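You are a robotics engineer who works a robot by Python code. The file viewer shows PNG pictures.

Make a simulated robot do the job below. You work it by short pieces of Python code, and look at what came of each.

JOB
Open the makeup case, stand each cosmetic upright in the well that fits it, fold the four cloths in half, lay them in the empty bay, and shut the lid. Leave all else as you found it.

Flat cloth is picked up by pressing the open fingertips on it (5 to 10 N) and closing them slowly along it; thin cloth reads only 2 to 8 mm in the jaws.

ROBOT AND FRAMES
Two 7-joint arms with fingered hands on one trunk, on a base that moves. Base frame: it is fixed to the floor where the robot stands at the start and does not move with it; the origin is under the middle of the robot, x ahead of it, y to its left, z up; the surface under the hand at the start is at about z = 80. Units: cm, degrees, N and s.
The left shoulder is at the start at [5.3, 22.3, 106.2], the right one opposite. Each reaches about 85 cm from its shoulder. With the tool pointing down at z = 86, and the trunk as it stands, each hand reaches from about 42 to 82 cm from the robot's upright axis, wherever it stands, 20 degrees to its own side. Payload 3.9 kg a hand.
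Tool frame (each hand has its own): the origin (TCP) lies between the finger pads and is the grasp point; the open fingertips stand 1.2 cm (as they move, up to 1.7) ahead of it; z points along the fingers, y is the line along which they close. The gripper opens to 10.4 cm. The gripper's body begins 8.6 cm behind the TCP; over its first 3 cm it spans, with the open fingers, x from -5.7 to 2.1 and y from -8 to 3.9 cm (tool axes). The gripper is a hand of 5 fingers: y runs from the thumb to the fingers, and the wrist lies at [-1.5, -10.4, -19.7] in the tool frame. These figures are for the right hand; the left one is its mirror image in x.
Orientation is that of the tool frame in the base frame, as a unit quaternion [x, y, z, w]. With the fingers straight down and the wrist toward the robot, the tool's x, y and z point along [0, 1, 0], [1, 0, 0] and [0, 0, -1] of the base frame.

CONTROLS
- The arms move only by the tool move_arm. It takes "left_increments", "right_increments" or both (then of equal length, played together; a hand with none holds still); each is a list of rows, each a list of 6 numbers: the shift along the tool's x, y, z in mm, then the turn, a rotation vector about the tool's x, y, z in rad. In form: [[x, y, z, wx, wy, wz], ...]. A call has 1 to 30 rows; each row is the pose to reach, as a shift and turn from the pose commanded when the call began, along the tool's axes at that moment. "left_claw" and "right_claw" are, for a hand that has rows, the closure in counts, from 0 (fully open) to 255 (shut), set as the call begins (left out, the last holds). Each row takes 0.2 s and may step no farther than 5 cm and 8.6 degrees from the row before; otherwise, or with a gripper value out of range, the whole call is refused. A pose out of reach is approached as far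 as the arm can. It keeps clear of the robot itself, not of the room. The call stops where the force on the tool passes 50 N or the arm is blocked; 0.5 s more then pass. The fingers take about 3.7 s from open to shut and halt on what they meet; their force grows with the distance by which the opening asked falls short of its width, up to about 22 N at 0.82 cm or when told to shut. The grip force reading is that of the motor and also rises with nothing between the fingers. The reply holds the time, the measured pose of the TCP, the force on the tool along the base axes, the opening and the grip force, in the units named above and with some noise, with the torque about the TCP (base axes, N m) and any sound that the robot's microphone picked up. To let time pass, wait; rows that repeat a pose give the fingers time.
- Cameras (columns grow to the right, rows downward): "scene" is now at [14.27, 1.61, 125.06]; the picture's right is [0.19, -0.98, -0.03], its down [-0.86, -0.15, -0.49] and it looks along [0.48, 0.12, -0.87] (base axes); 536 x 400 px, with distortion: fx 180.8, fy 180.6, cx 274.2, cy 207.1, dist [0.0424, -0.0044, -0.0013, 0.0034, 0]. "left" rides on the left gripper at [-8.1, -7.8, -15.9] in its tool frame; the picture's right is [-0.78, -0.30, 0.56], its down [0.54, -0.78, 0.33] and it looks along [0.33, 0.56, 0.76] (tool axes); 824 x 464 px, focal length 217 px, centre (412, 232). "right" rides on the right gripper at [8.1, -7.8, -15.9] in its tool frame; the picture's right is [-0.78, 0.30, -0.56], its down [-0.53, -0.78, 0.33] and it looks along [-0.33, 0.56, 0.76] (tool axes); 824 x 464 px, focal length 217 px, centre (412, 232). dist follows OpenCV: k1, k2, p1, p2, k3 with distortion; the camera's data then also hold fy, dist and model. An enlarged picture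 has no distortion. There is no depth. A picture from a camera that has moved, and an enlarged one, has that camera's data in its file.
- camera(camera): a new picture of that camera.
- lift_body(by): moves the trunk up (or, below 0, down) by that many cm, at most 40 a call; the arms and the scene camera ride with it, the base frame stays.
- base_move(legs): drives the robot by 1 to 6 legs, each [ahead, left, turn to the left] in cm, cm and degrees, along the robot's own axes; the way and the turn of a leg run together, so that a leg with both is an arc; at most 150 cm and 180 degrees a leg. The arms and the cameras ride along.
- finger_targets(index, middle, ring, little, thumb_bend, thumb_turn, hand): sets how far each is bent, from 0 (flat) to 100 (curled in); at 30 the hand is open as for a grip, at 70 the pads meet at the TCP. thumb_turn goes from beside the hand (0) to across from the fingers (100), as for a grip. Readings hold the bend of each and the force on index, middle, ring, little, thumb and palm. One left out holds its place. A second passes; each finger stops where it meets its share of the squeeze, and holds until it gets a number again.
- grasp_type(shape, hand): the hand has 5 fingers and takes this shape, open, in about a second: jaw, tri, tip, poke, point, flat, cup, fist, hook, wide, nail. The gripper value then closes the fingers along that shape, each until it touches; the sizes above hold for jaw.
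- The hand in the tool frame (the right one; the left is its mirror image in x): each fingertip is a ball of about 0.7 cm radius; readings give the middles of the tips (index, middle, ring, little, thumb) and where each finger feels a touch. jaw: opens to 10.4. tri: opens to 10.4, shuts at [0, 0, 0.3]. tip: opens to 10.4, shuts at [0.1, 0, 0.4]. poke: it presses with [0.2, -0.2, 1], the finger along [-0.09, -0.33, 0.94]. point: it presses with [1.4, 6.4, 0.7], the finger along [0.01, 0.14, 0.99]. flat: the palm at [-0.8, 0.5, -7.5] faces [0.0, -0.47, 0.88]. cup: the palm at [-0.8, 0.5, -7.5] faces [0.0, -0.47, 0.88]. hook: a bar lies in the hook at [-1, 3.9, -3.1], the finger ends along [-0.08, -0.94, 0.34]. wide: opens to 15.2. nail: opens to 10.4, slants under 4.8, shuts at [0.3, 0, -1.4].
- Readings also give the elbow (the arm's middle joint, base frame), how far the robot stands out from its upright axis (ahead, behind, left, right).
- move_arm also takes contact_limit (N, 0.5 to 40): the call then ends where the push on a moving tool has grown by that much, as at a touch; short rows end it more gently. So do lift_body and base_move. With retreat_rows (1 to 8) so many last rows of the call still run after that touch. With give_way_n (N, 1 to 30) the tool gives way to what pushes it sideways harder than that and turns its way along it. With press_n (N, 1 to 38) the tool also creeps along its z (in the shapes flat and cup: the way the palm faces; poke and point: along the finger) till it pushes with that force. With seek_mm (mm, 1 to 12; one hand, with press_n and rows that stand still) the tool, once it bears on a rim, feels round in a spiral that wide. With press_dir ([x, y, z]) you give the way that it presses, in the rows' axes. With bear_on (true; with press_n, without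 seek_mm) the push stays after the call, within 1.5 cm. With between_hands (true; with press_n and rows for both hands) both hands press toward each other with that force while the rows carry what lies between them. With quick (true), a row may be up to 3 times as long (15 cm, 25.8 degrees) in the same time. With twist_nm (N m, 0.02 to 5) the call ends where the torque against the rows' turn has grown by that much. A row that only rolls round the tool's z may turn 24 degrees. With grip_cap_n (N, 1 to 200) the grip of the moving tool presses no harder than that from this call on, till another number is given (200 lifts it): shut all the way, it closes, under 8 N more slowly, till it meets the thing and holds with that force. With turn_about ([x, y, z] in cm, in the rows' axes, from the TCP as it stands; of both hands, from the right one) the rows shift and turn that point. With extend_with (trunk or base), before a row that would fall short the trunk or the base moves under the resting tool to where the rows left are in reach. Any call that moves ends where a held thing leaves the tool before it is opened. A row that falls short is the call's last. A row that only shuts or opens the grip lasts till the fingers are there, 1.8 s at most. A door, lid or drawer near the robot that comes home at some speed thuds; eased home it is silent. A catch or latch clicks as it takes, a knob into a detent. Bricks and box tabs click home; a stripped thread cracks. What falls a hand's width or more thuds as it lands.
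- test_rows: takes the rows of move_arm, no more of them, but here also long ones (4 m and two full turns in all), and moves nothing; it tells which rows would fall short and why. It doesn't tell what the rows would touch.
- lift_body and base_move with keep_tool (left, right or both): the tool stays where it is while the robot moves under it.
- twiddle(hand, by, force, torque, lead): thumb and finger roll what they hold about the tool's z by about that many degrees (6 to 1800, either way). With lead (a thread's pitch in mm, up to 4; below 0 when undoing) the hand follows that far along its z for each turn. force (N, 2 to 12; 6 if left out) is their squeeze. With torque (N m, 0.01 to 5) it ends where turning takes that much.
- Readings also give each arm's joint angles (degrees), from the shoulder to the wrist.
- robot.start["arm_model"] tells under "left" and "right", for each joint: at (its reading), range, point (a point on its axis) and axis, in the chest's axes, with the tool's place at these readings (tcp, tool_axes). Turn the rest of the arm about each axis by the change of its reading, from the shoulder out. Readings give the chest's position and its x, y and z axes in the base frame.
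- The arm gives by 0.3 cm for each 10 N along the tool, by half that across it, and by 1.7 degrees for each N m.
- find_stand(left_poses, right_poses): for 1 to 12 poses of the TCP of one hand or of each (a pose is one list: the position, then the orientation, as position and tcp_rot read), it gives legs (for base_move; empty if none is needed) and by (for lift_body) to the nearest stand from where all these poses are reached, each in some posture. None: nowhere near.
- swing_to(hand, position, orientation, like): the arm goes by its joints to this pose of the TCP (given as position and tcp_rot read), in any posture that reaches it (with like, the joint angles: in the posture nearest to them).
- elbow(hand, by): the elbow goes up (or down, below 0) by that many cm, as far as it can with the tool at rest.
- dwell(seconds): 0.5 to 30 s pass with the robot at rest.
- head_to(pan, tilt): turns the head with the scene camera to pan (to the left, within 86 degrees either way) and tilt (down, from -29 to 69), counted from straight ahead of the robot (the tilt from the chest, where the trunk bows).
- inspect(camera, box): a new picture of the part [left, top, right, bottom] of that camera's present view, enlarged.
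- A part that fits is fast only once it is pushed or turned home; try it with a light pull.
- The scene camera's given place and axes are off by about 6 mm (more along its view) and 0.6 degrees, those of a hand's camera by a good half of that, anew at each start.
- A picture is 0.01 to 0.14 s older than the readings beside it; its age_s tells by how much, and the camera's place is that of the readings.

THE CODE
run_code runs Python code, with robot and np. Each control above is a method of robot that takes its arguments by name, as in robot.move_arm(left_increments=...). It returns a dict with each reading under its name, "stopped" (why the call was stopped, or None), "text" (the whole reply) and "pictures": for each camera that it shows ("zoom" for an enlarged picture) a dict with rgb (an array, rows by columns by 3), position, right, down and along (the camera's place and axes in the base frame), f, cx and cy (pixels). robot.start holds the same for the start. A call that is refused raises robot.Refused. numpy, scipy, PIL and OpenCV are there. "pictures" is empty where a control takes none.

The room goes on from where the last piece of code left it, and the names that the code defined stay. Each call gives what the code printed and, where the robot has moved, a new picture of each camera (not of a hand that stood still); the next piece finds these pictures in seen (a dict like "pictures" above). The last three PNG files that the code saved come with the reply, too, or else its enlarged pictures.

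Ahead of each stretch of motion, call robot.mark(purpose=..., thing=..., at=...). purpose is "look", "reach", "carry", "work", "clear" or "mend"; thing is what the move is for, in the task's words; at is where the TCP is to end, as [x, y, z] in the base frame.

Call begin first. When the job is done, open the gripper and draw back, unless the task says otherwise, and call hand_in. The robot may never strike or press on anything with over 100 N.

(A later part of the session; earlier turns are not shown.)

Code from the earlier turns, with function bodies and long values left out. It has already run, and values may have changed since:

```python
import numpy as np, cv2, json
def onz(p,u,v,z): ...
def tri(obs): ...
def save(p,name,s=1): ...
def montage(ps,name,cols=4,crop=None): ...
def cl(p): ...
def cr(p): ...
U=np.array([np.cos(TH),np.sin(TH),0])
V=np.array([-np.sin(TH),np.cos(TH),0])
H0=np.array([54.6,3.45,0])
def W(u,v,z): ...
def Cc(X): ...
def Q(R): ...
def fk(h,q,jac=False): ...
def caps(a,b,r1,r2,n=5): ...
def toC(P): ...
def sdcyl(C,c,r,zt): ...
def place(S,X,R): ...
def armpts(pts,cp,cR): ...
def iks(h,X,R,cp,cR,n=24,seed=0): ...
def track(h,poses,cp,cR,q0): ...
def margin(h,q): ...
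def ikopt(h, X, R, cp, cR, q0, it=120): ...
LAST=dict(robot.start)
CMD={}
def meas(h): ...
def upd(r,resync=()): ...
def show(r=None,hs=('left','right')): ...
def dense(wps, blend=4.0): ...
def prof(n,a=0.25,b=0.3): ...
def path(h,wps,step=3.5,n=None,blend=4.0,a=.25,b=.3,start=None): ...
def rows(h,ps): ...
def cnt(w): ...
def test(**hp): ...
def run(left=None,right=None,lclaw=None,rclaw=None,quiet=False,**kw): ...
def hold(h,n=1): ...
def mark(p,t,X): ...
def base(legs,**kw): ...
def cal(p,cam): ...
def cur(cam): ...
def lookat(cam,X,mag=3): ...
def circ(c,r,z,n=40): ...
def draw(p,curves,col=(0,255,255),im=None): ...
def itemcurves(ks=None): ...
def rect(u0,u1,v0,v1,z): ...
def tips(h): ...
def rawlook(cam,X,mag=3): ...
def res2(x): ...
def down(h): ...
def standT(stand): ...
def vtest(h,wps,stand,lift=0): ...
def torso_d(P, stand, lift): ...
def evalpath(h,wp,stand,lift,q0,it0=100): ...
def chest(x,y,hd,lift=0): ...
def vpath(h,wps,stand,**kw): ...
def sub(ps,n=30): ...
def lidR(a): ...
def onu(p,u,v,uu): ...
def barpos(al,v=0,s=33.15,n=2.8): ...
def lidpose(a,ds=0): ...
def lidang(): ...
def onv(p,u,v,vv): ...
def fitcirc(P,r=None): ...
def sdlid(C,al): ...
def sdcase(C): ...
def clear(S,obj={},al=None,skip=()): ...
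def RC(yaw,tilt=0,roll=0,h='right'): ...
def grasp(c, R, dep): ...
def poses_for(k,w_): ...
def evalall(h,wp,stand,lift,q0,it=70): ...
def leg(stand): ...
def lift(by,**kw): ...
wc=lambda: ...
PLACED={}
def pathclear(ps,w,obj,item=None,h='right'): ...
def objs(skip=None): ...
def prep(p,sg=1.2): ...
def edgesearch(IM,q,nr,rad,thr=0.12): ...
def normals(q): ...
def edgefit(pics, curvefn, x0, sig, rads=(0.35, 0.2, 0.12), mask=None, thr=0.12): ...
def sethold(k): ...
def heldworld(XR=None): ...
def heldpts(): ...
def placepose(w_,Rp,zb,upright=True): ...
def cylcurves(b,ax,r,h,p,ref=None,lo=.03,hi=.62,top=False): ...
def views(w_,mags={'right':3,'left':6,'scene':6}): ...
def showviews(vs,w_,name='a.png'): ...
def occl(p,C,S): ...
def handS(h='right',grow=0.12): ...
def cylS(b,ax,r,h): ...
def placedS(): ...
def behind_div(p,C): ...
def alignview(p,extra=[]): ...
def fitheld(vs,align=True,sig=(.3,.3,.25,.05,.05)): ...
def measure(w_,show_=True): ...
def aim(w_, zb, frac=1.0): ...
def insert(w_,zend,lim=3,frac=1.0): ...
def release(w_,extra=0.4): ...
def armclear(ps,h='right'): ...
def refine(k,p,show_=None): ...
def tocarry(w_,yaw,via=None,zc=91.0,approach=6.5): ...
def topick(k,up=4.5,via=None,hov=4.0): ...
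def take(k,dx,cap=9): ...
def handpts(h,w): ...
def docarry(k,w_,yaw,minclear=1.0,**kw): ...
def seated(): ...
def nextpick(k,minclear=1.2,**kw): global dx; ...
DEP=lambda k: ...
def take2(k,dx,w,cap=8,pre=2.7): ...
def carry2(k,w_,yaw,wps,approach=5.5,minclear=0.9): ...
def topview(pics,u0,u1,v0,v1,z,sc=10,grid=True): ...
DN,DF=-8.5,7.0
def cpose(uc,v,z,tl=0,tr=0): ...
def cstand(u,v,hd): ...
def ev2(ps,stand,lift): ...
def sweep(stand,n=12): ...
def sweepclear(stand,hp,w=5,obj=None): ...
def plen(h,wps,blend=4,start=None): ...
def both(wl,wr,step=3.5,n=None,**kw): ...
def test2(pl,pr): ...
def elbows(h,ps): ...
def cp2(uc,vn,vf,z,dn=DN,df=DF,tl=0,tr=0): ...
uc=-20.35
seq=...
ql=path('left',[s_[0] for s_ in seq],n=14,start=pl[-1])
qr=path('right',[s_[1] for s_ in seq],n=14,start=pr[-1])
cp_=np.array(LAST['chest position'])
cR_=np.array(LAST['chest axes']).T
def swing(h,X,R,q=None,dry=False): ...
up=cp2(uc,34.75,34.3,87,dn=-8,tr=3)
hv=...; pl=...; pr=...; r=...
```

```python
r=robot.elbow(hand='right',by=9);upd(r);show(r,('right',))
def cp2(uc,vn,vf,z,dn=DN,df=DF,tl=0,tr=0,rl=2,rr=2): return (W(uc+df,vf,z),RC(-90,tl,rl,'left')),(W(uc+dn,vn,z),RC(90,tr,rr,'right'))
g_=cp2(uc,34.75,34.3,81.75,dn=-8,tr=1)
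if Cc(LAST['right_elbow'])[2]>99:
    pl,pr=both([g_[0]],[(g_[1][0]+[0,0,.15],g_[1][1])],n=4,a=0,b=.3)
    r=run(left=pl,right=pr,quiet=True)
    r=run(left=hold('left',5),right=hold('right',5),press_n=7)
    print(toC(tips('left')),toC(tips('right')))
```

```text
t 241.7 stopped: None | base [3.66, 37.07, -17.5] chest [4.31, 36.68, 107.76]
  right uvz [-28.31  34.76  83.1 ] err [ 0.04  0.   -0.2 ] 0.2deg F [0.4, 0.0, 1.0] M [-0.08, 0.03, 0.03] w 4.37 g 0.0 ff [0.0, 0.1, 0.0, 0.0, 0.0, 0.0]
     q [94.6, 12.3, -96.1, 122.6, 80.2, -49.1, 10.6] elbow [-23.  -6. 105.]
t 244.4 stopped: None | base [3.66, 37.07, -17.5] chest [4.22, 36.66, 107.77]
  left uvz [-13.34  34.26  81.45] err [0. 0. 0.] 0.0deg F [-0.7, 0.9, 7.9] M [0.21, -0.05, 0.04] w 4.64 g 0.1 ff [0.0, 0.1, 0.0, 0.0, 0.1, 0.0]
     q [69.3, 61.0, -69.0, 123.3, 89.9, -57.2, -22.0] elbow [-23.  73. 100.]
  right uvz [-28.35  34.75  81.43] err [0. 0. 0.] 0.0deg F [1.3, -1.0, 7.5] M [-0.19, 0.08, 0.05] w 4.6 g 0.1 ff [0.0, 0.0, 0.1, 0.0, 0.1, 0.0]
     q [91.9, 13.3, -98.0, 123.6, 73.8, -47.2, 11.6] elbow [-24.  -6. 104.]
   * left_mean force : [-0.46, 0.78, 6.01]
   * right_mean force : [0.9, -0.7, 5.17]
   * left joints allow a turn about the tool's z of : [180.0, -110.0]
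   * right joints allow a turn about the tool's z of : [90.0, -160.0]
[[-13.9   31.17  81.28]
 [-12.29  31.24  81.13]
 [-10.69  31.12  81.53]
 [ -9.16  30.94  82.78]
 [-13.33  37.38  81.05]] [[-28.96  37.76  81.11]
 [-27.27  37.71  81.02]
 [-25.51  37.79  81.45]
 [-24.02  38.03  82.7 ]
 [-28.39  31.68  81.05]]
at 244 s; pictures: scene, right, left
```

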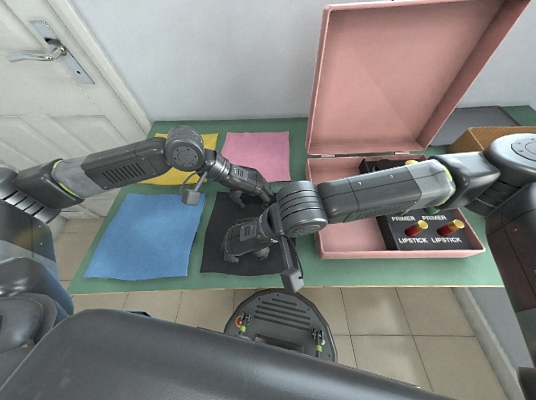

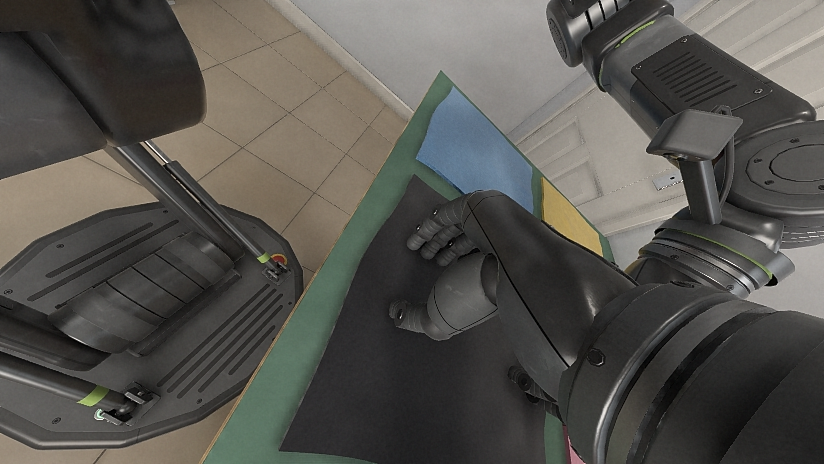

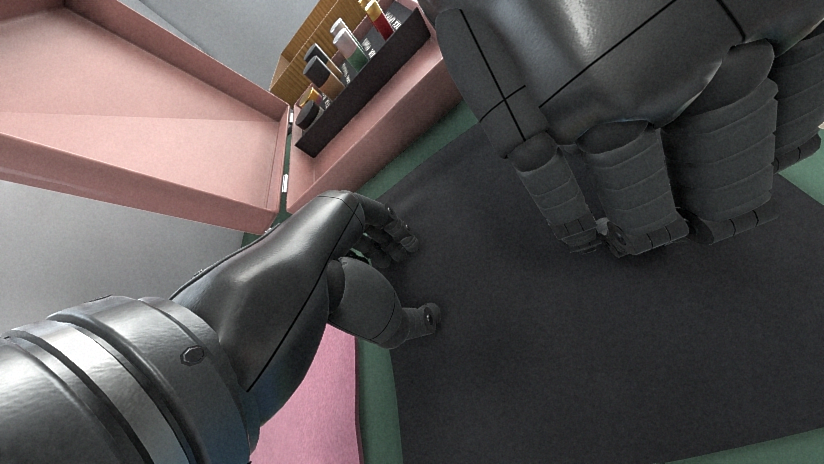

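```python
mark('work','black cloth',W(-18,34,94))
r=run(left=hold('left',14),right=hold('right',14),press_n=7,lclaw=255,rclaw=255,grip_cap_n=7)
print(toC(tips('left')),toC(tips('right')))
a=lookat('left',meas('left')[0],2.5);b=lookat('right',meas('right')[0],2.5)
def bright(p,g=.6): return (255*(p['rgb']/255.)**g).astype(np.uint8)
montage([bright(a),bright(b)],'a.png',2)
sv=lookat('scene',W(-20,34,80),3);save(bright(sv),'b.png',1.5)
```

```text
t 249.6 stopped: None | base [3.66, 37.07, -17.5] chest [4.22, 36.69, 107.76]
  left uvz [-13.37  34.25  81.45] err [0. 0. 0.] 0.0deg F [-2.2, 1.8, 7.3] M [0.12, -0.02, 0.05] w 0.0 g 6.7 ff [0.0, 0.0, 0.0, 0.0, 0.1, 0.0]
     q [69.2, 61.0, -68.9, 123.2, 90.0, -57.1, -22.1] elbow [-23.  73. 100.]
  right uvz [-28.26  34.77  81.53] err [0. 0. 0.] 0.0deg F [1.2, -0.2, 5.3] M [-0.08, 0.0, 0.01] w 0.15 g 6.9 ff [0.0, 0.0, 0.0, 0.0, 0.0, 0.0]
     q [92.0, 13.5, -97.8, 123.6, 73.9, -47.1, 11.4] elbow [-24.  -6. 104.]
   * left_mean force : [-2.19, 1.74, 7.31]
   * right_mean force : [1.99, -0.88, 7.03]
   * left joints allow a turn about the tool's z of : [180.0, -110.0]
   * right joints allow a turn about the tool's z of : [90.0, -160.0]
[[-13.99  34.36  81.14]
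 [-12.26  34.42  81.1 ]
 [-10.69  34.26  81.43]
 [ -9.12  34.09  82.58]
 [-13.33  36.02  81.08]] [[-28.87  34.65  81.2 ]
 [-27.2   35.06  81.11]
 [-25.44  34.75  81.32]
 [-23.95  34.96  82.72]
 [-28.16  32.91  81.19]]
at 250 s; pictures: scene, right, left, a.png, b.png
```

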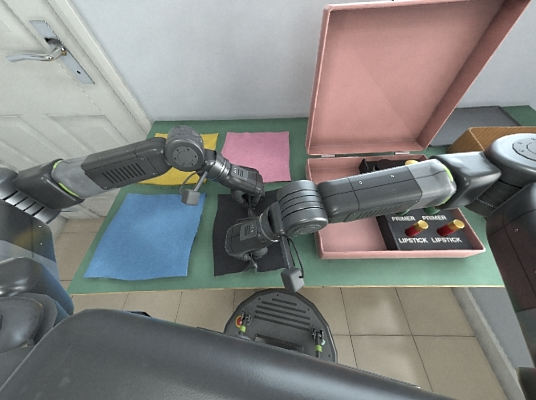

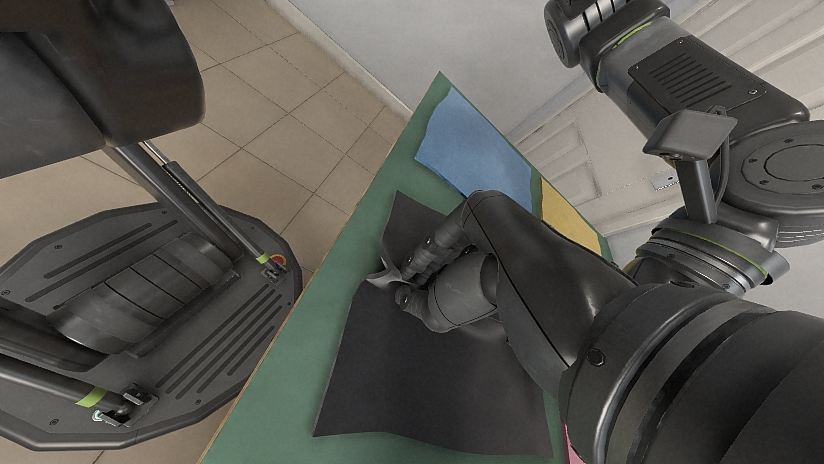

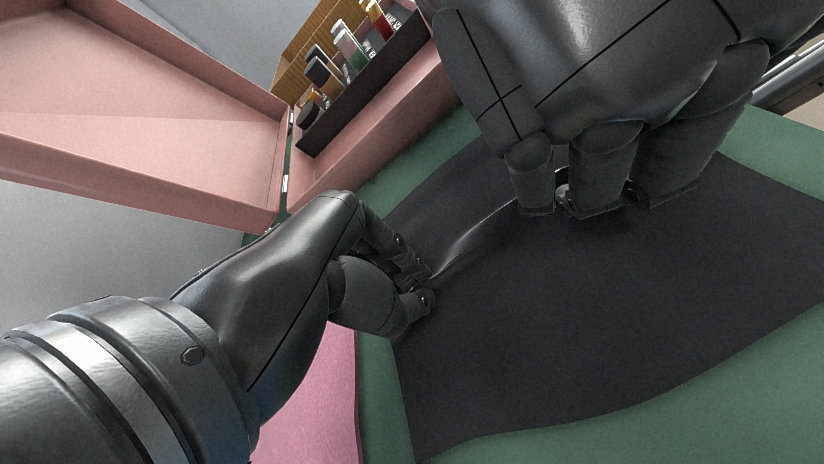

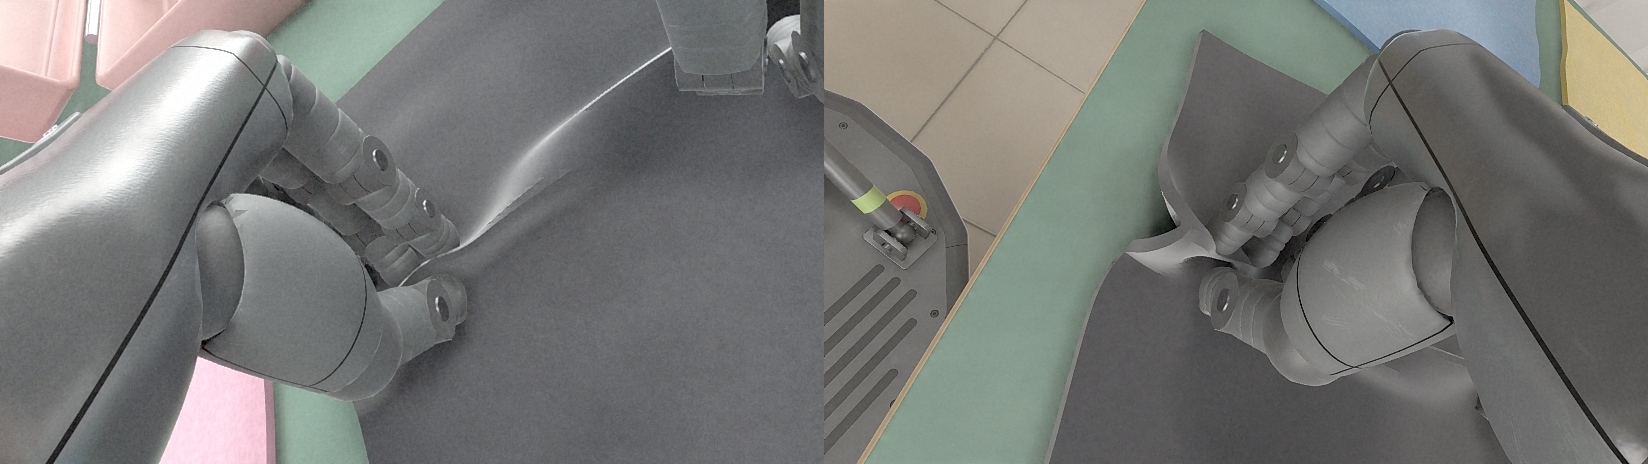

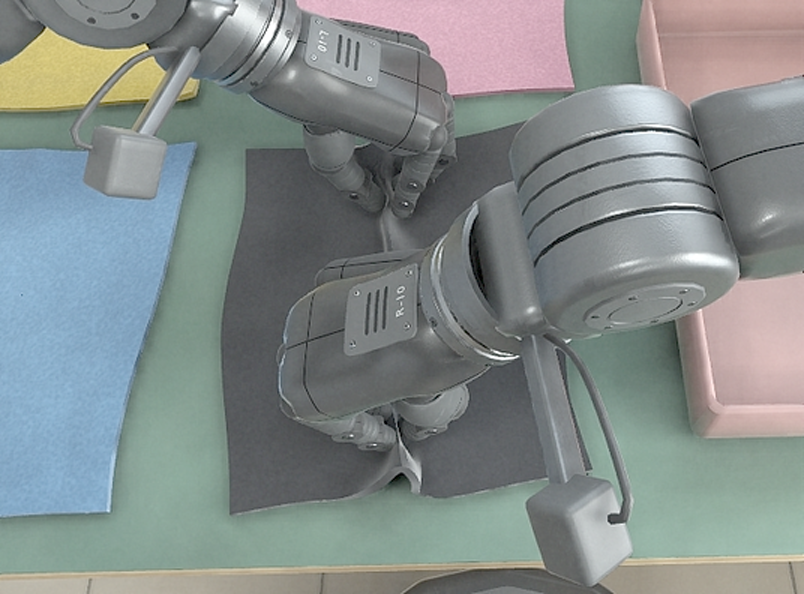

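```python
Xl,Rl_=CMD['left'];Xr,Rr_=CMD['right']
dl=np.array([0,0,13.0])+3*U-2*V
pl,pr=both([(Xl+[0,0,5],Rl_),(Xl+dl-0.5*V,Rl_)],[(Xr+[0,0,5],Rr_),(Xr+dl+0.5*V,Rr_)],n=14,a=.5,b=.3)
print(test2(pl,pr))
r=run(left=pl,right=pr,grip_cap_n=16,lclaw=255,rclaw=255)
sv=lookat('scene',W(-18,32,88),2.6);save(bright(sv),'b.png',1.5)
save(bright(seen['right']) if False else bright(cur('right')),'a.png');save(bright(cur('left')),'c.png')
```

```text
every row is in reach
t 252.9 stopped: None | base [3.66, 37.07, -17.5] chest [4.37, 36.63, 107.75]
  left uvz [-10.28  31.8   94.17] err [ 0.09  0.05 -0.28] 0.1deg F [-0.6, 0.0, 0.0] M [0.02, -0.04, 0.04] w 0.0 g 15.9 ff [0.0, 0.0, 0.0, 0.1, 0.0, 0.0]
     q [85.5, 53.1, -62.0, 116.1, 101.9, -71.9, -16.2] elbow [-19.  70. 104.]
  right uvz [-25.29  33.22  94.25] err [-0.04 -0.04 -0.28] 0.3deg F [0.4, -0.3, 0.6] M [-0.03, 0.01, 0.01] w 0.0 g 15.7 ff [0.0, 0.1, 0.1, 0.0, 0.0, 0.1]
     q [103.9, 16.5, -82.7, 119.9, 99.2, -56.1, 2.2] elbow [-25.  -8. 111.]
   * left joints allow a turn about the tool's z of : [170.0, -100.0]
   * right joints allow a turn about the tool's z of : [150.0, -180.0]
at 254 s; pictures: scene, right, left, b.png, a.png, c.png
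```

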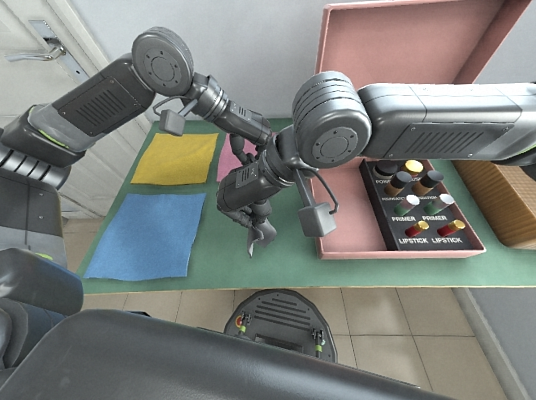

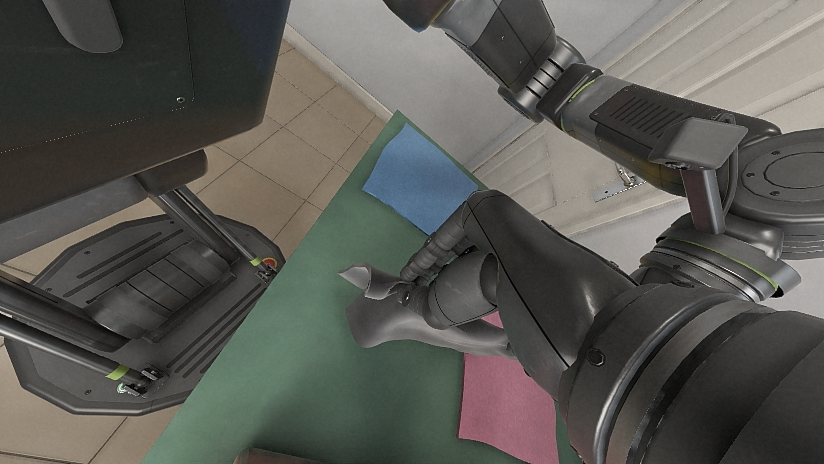

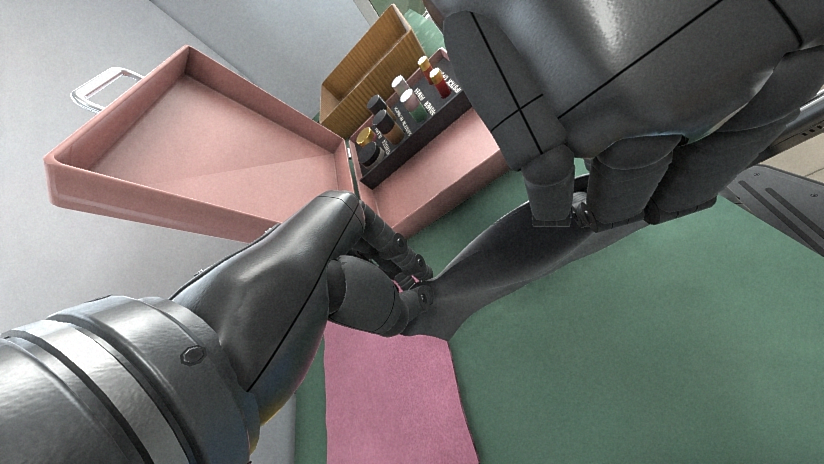

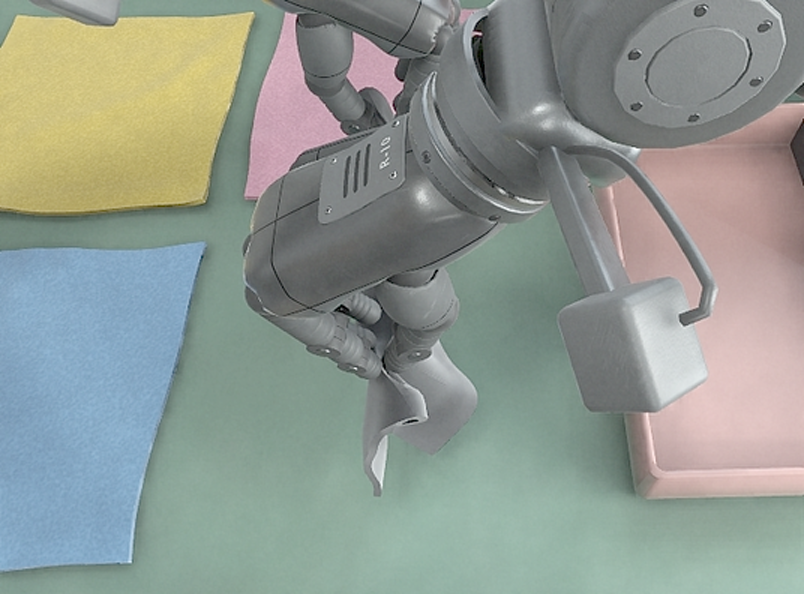

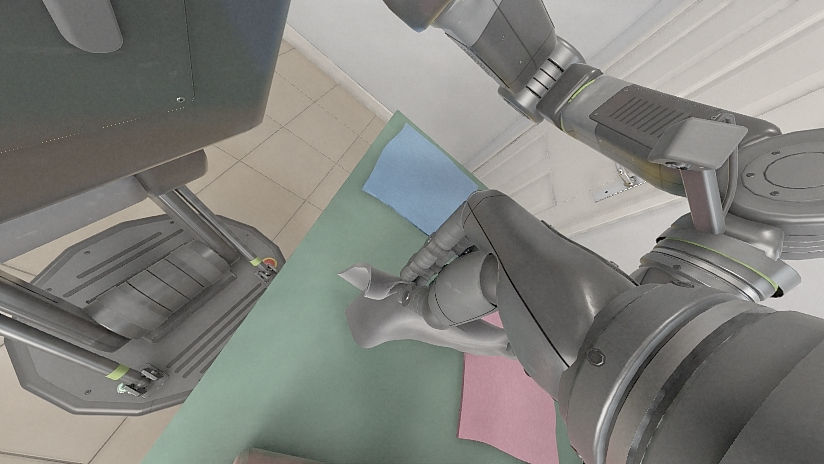

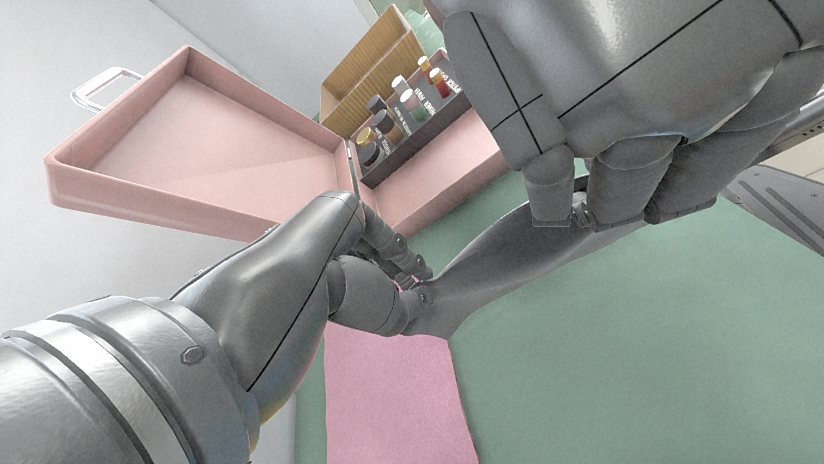

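```python
PR=cr(cur('right'));PLf=cl(cur('left'))
for nm,a_,b_ in (('left layer near corner',(379,496),(338,273)),('right layer near corner',(433,454),(362,348)),('fold end',(425,418),(368,297))):
    X,e=tri([(sv,a_[0]/1.5,a_[1]/1.5),(PR,*b_)]);print(nm,Cc(X),e)
print('far corner L layer',[Cc(onz(PLf,449,341,z_)) for z_ in (83,84,85)])
print(toC(tips('left')),toC(tips('right')))
```

```text
left layer near corner [-29.41  33.7   83.6 ] [0.09, 0.09]
right layer near corner [-34.26  26.78 109.81] [2.21, 2.21]
fold end [-27.44  30.35  91.61] [0.17, 0.17]
far corner L layer [array([-6.07, 35.86, 83.  ]), array([-6.53, 36.01, 84.  ]), array([-6.99, 36.16, 85.  ])]
[[-11.03  32.    93.95]
 [ -9.17  31.98  93.82]
 [ -7.6   31.82  94.15]
 [ -6.04  31.65  95.31]
 [-10.39  33.39  93.86]] [[-25.6   33.07  94.08]
 [-24.15  33.45  93.71]
 [-22.48  33.2   94.03]
 [-20.98  33.41  95.43]
 [-25.12  31.57  93.89]]
at 254 s; pictures: none, as the robot has not moved
```

```python
def pinch(h):
    T=tips(h);return (T[4]+(T[0]+T[1])/2)/2
def laypaths(un,uf,prof_,step=2.4,**kw):
    # prof_: (v of the pinch, z of the TCP, share of the u shift)
    o={}
    for h,ut in (('left',uf),('right',un)):
        X,R=CMD[h];c=Cc(X);dv=c[1]-Cc(pinch(h))[1]
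        o[h]=[(W(c[0]+(ut-c[0])*f_,v_+dv,z_),R) for v_,z_,f_ in prof_]
    return both(o['left'],o['right'],step=step,blend=3,**kw)
pl,pr=laypaths(-22.2,-7.2,[(22,93.6,1),(15.5,91,1),(11,88,1),(7.5,85.5,1),(5.1,83.4,1)])
print(len(pl),test2(pl,pr),elbows('left',pl),elbows('right',pr),pathclear(pl,0,PLACED,h='left'),pathclear(pr,0,PLACED))
mark('carry','black cloth',pr[-1][0])
r=run(left=pl,right=pr)
sv=lookat('scene',W(-15,9,82),3);save(bright(sv),'b.png',1.5)
save(bright(cur('right')),'a.png');save(bright(cur('left')),'c.png')
```

```text
17 every row is in reach ((5.2, 'lid'), np.float64(0.0)) ((9.8, 'grnA'), np.float64(0.0)) ((0.5, 'case'), 16, 17) ((1.6, 'table'), 16, 17)
t 259.0 stopped: None | base [3.66, 37.07, -17.5] chest [4.33, 36.33, 107.65]
  left uvz [-7.05  4.15 83.32] err [ 0.15 -0.02 -0.08] 0.4deg F [-0.9, 0.2, 0.2] M [0.0, -0.01, 0.04] w 0.0 g 16.0 ff [0.0, 0.0, 0.1, 0.0, 0.1, 0.0]
     q [82.9, 6.9, -75.8, 77.2, 80.0, -59.7, -12.2] elbow [-13.  45.  99.]
  right uvz [-22.2    5.92  83.06] err [-0.   -0.04 -0.34] 0.2deg F [0.5, -0.8, 1.3] M [0.01, -0.02, -0.01] w 0.0 g 15.6 ff [0.0, 0.1, 0.0, 0.0, 0.1, 0.0]
     q [82.9, 61.2, -80.7, 118.7, 112.1, -64.7, -52.0] elbow [-43. -25. 103.]
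   * left joints allow a turn about the tool's z of : [60.0, -100.0]
   * right joints allow a turn about the tool's z of : [70.0, -160.0]
at 259 s; pictures: scene, right, left, b.png, a.png, c.png
```

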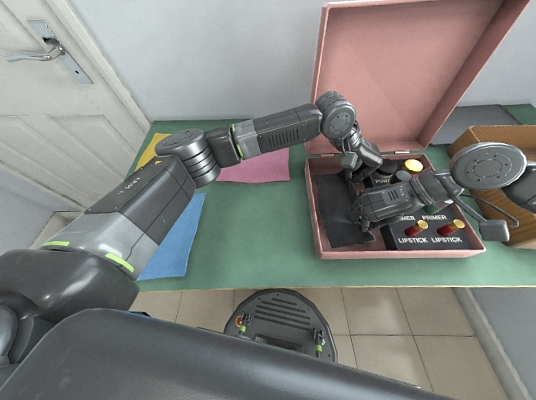

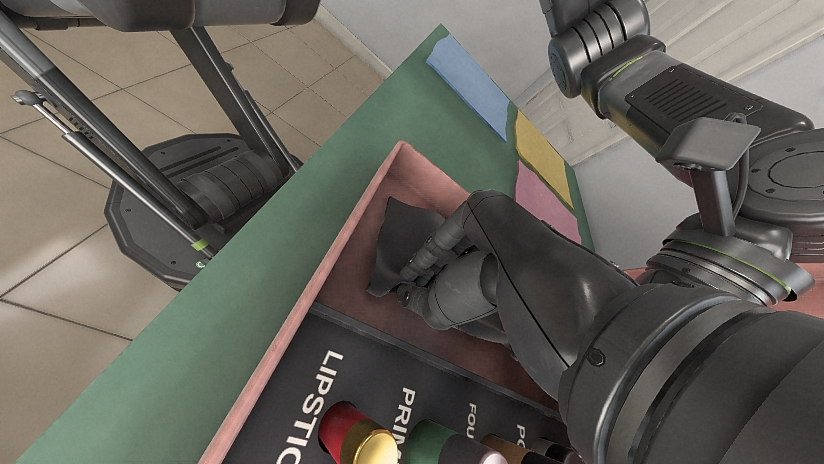

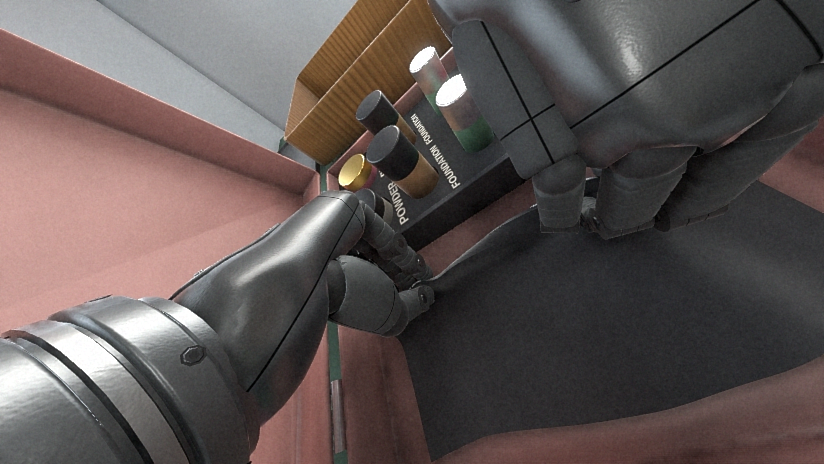

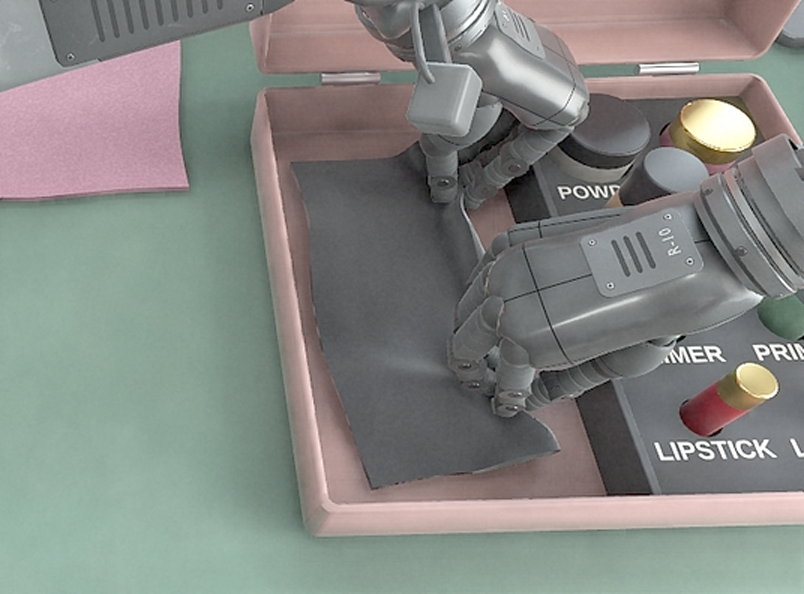

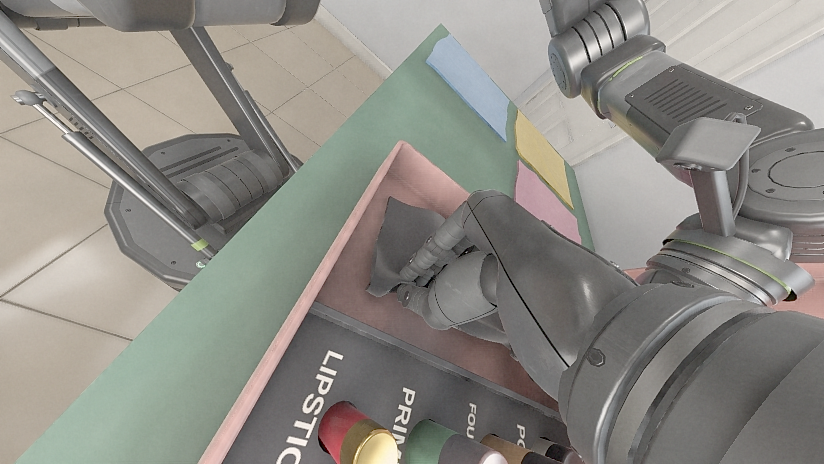

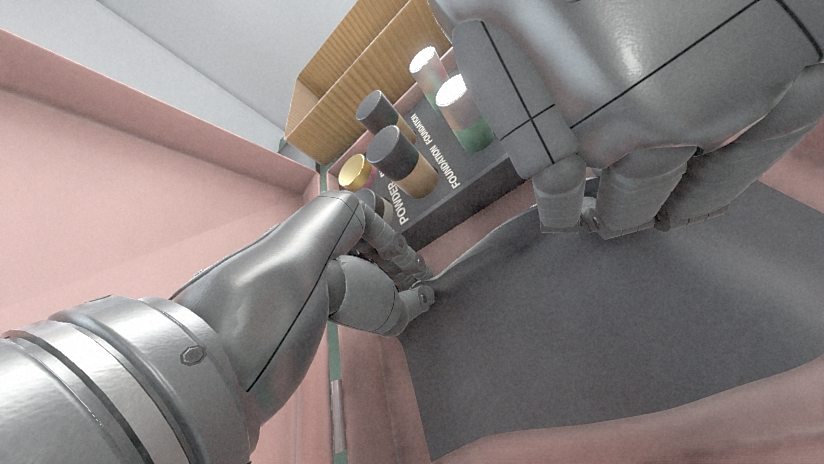

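```python
Xl,Rl_=CMD['left'];Xr,Rr_=CMD['right']
mark('clear','black cloth',Xr+[0,0,9])
r=run(left=path('left',[(Xl+[0,0,.5],Rl_)],n=5,a=0,b=0),right=path('right',[(Xr+[0,0,.5],Rr_)],n=5,a=0,b=0),lclaw=cnt(2.2),rclaw=cnt(2.2))
pl,pr=both([(Xl+[0,0,5],Rl_),(Xl+[0,0,9]+6*V,Rl_)],[(Xr+[0,0,5],Rr_),(Xr+[0,0,9]+6*V,Rr_)],step=2.5)
r=run(left=pl,right=pr,lclaw=cnt(4.6),rclaw=cnt(4.6))
a=lookat('right',W(-22,8,81),2.3);b=lookat('left',W(-12,9,81),2)
sv=lookat('scene',W(-15,9,82),3);save(bright(sv),'b.png',1.5)
save(bright(a),'a.png',1.3);save(bright(b),'c.png',1.3)
```

```text
t 261.2 stopped: None | base [3.66, 37.07, -17.5] chest [4.34, 36.48, 107.65]
  left uvz [-6.88  4.5  83.78] err [ 0.35  0.31 -0.12] 0.6deg F [0.6, 8.7, 1.1] M [-0.12, -0.02, 0.11] w 2.2 g 0.0 ff [0.1, 8.1, 0.1, 0.0, 0.0, 0.0]
     q [83.3, 7.2, -75.6, 77.6, 80.0, -60.1, -11.8] elbow [-13.  45.  99.]
  right uvz [-22.24   6.01  83.59] err [-0.03  0.06 -0.31] 0.2deg F [0.1, -0.4, 1.0] M [-0.04, 0.01, 0.0] w 2.01 g 0.0 ff [0.1, 0.1, 0.0, 0.1, 0.0, 0.0]
     q [83.3, 61.3, -80.3, 118.9, 112.6, -65.2, -51.7] elbow [-43. -25. 103.]
   * left_touch : [None, [1.04, 4.05, -0.69], None, None, None]
   * left joints allow a turn about the tool's z of : [60.0, -100.0]
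   * right joints allow a turn about the tool's z of : [70.0, -160.0]
t 262.9 stopped: None | base [3.66, 37.07, -17.5] chest [4.35, 36.42, 107.71]
  left uvz [-7.09 10.23 92.3 ] err [ 0.12  0.06 -0.1 ] 0.6deg F [-0.3, 0.2, 0.0] M [-0.04, -0.04, 0.02] w 4.67 g 0.0 ff [0.0, 0.1, 0.0, 0.0, 0.1, 0.1]
     q [89.7, 16.4, -70.4, 88.6, 86.7, -67.9, -8.6] elbow [-12.  50. 103.]
  right uvz [-22.28  11.93  92.15] err [-0.09 -0.01 -0.25] 0.1deg F [0.4, -0.5, 0.8] M [-0.01, 0.03, 0.02] w 4.56 g 0.1 ff [0.0, 0.0, 0.1, 0.0, 0.0, 0.0]
     q [94.1, 52.5, -76.5, 122.0, 115.9, -68.2, -35.0] elbow [-38. -23. 106.]
   * left joints allow a turn about the tool's z of : [90.0, -100.0]
   * right joints allow a turn about the tool's z of : [60.0, -160.0]
at 263 s; pictures: scene, right, left, b.png, a.png, c.png
```

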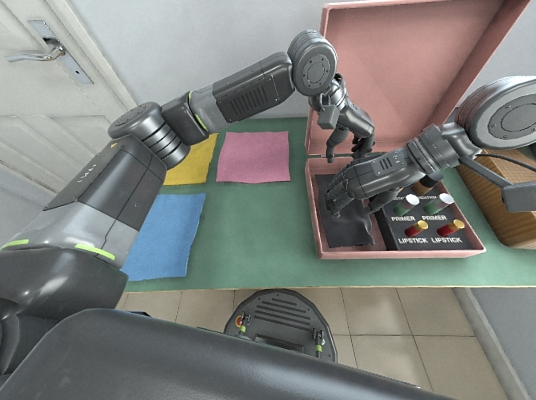

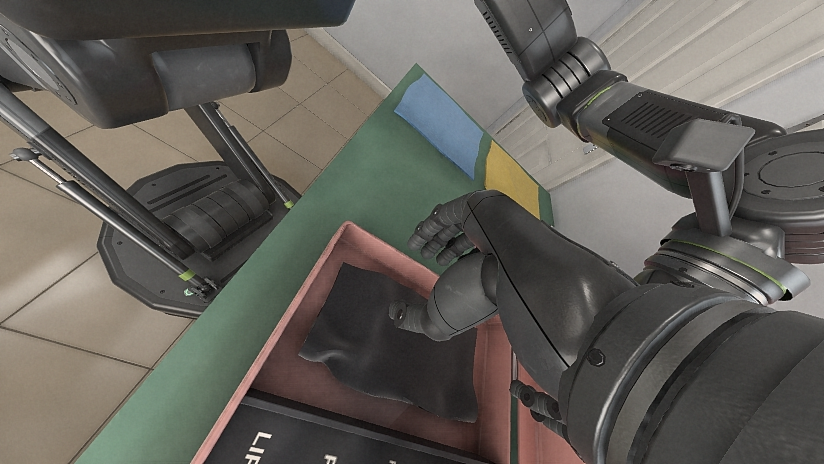

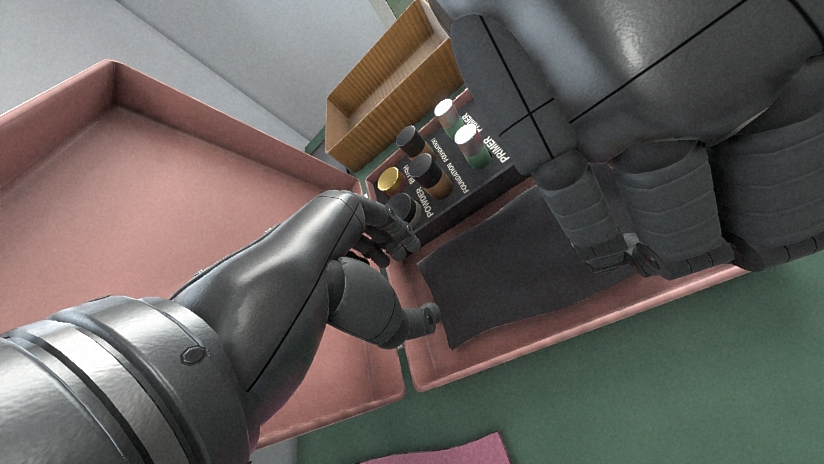

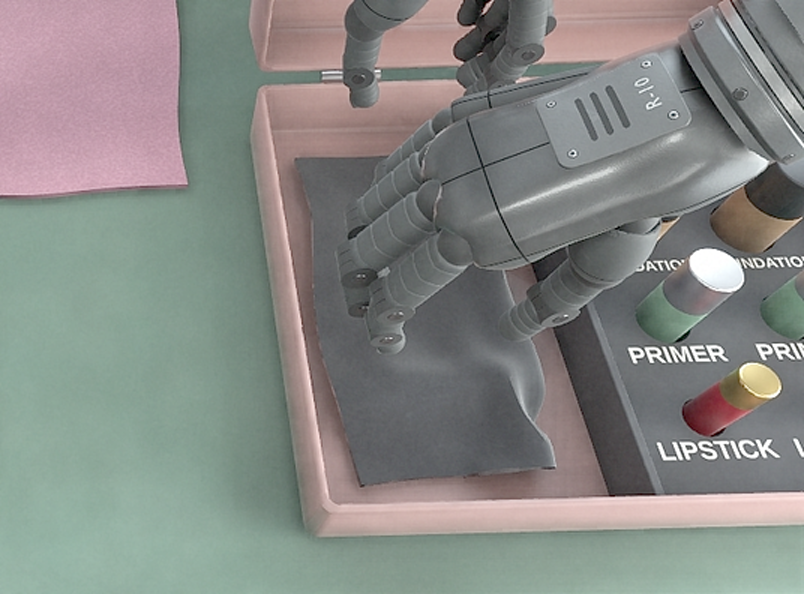

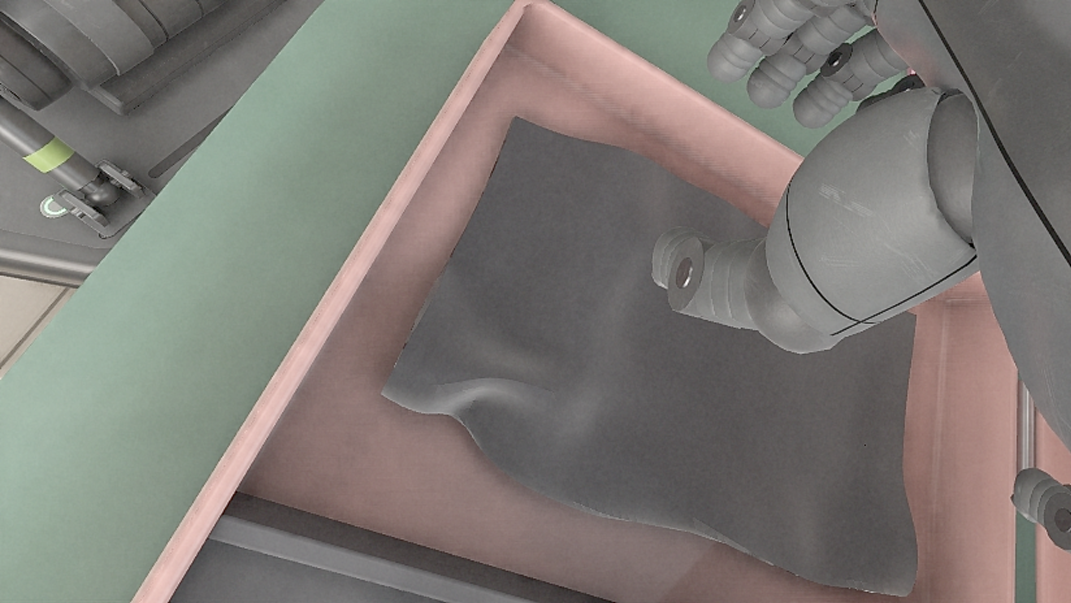

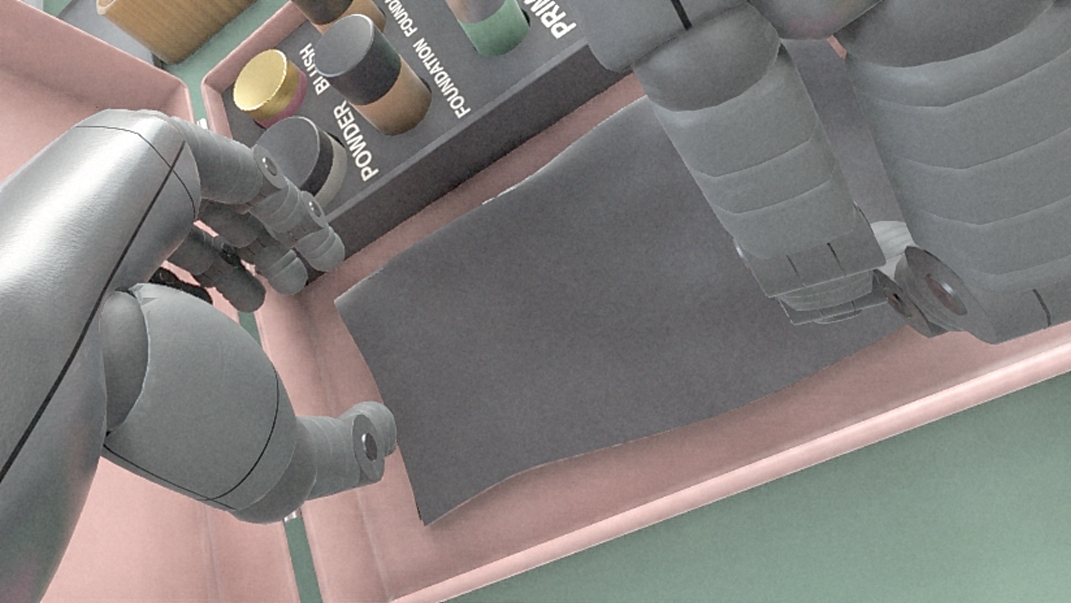

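```python
save(bright({'rgb':topview([a],-32,2,-4,20,81.0,22)}),'a.png')
z1=lookat('left',W(-3,15,81),6);z2=lookat('right',W(-26,13,81),6);z3=lookat('scene',W(-26,10,81),6);z4=lookat('left',W(-12,15,81),6)
montage([bright(z1,.5),bright(z2,.5),bright(z4,.5),cv2.resize(bright(z3,.5),(627,464))],'b.png',2)
print([Cc(onz(a,u_/1.3,v_/1.3,81.1)) for u_,v_ in [(516,116),(381,394),(560,500),(910,595)]],Cc(onz(b,425/1.3,525/1.3,81.1)),Cc(onz(b,335/1.3,300/1.3,81.1)),Cc(onz(b,650/1.3,437/1.3,81.1)))
print('case corner',Cc(onz(sv,320/1.5,536/1.5,80.15)))
```

```text
[array([-26.31,  14.19,  81.1 ]), array([-25.82,   3.65,  81.1 ]), array([-18.5 ,   2.56,  81.1 ]), array([-0.86,  3.42, 81.1 ])] [-2.68 15.18 81.1 ] [-2.03  2.94 81.1 ] [-12.93  15.4   81.1 ]
case corner [-29.16  16.65  80.15]
at 263 s; pictures: a.png, b.png
```

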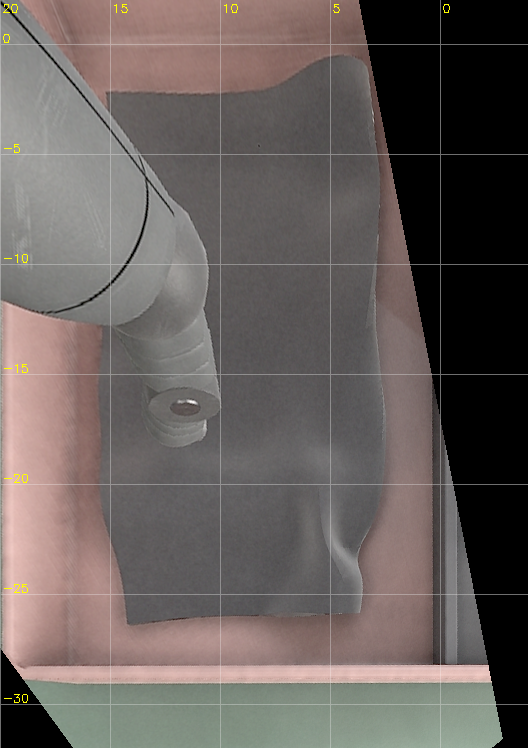

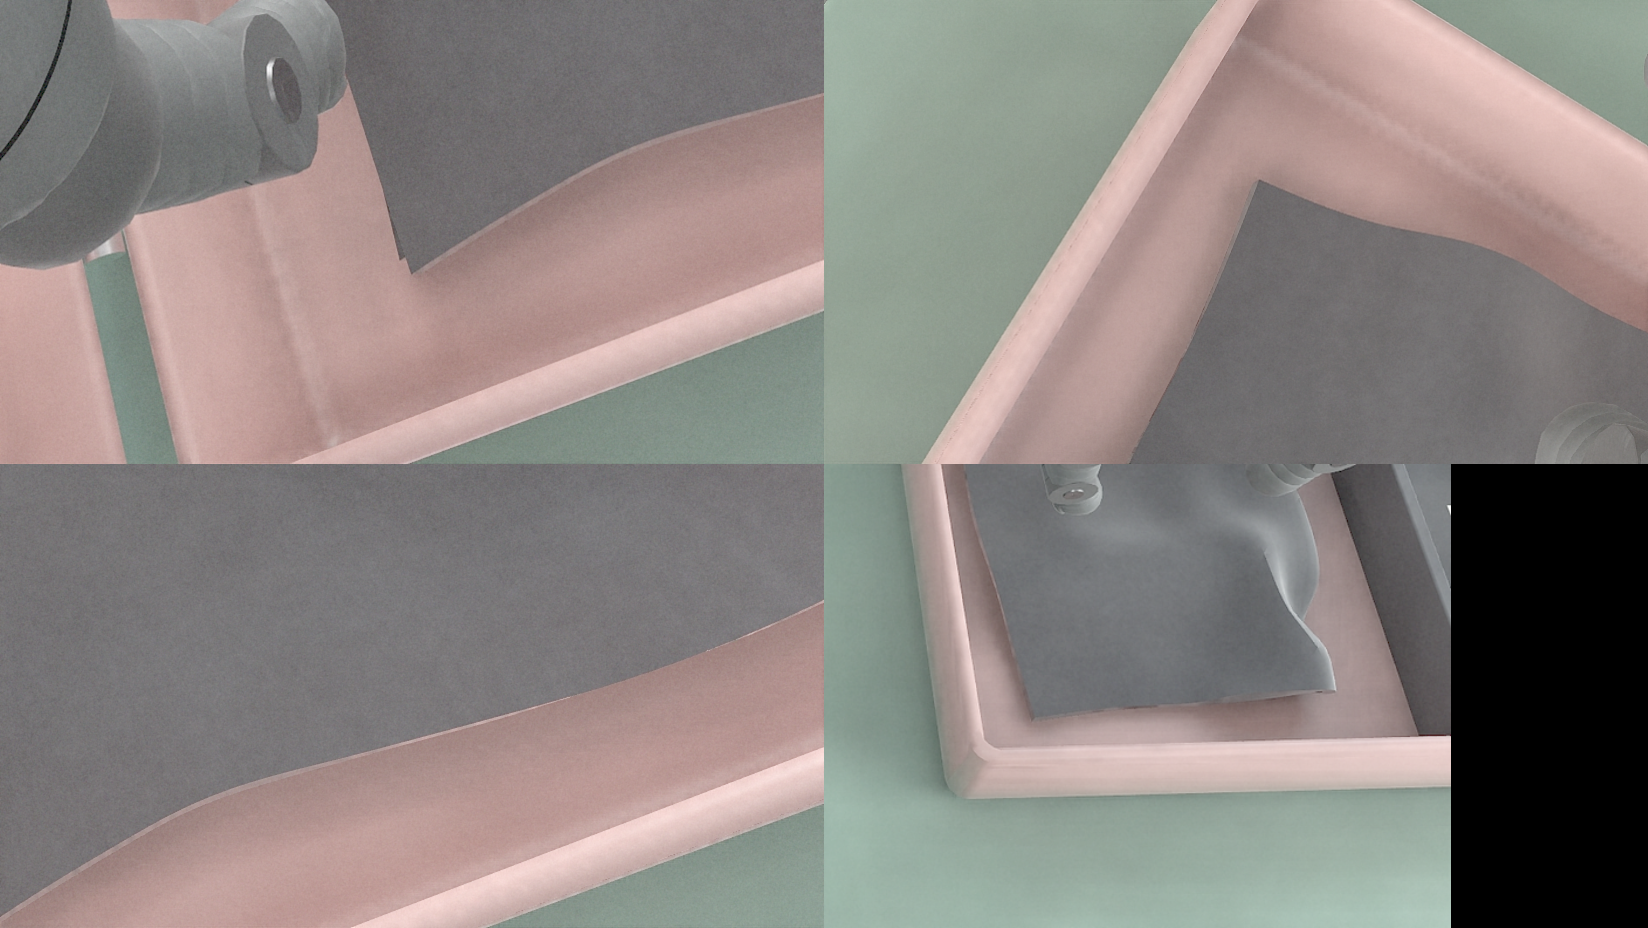

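```python
uc=7.75
v1=cp2(-11,32,32,91,dn=-8,tr=1);v2=cp2(uc-1,34.8,34.3,87.5,dn=-8,tr=1);hv=cp2(uc,34.8,34.3,83.3,dn=-8,tr=1);g_=cp2(uc,34.8,34.3,81.75,dn=-8,tr=1)
pl,pr=both([v1[0],v2[0],hv[0]],[v1[1],v2[1],hv[1]],step=3.4,blend=5)
lf=cp2(uc-2,34.8,34.3,94.5,dn=-8,tr=1)
print(len(pl),test2(pl+[g_[0],lf[0]],pr+[g_[1],lf[1]]),elbows('left',pl+[g_[0]]),elbows('right',pr+[g_[1],lf[1]]),pathclear(pl[:-3],5.5,PLACED,h='left'),pathclear(pr[:-3],5.5,PLACED),clear(place(handpts('right',4.6),*g_[1]),skip=('table',)))
print([a_[2].round(0) for a_ in track('left',pl,cp_,cR_,LAST['left_joint angles'])][-2:],[a_[2].round(0) for a_ in track('right',pr,cp_,cR_,LAST['right_joint angles'])][::3])
```

```text
17 every row is in reach ((7.6, 'lid'), np.float64(0.0)) ((1.9, 'lid'), np.float64(0.0)) ((2.8, 'lid'), 4, 14) ((2.4, 'lid'), 13, 14) (1.5, 'lid')
[array([-13.,  55., 102.]), array([-13.,  55., 102.])] [array([-38., -22., 106.]), array([-32., -18., 107.]), array([-26., -11., 107.]), array([-23.,  -5., 106.]), array([-22.,   1., 105.]), array([-22.,   4., 103.])]
at 263 s; pictures: scene
```

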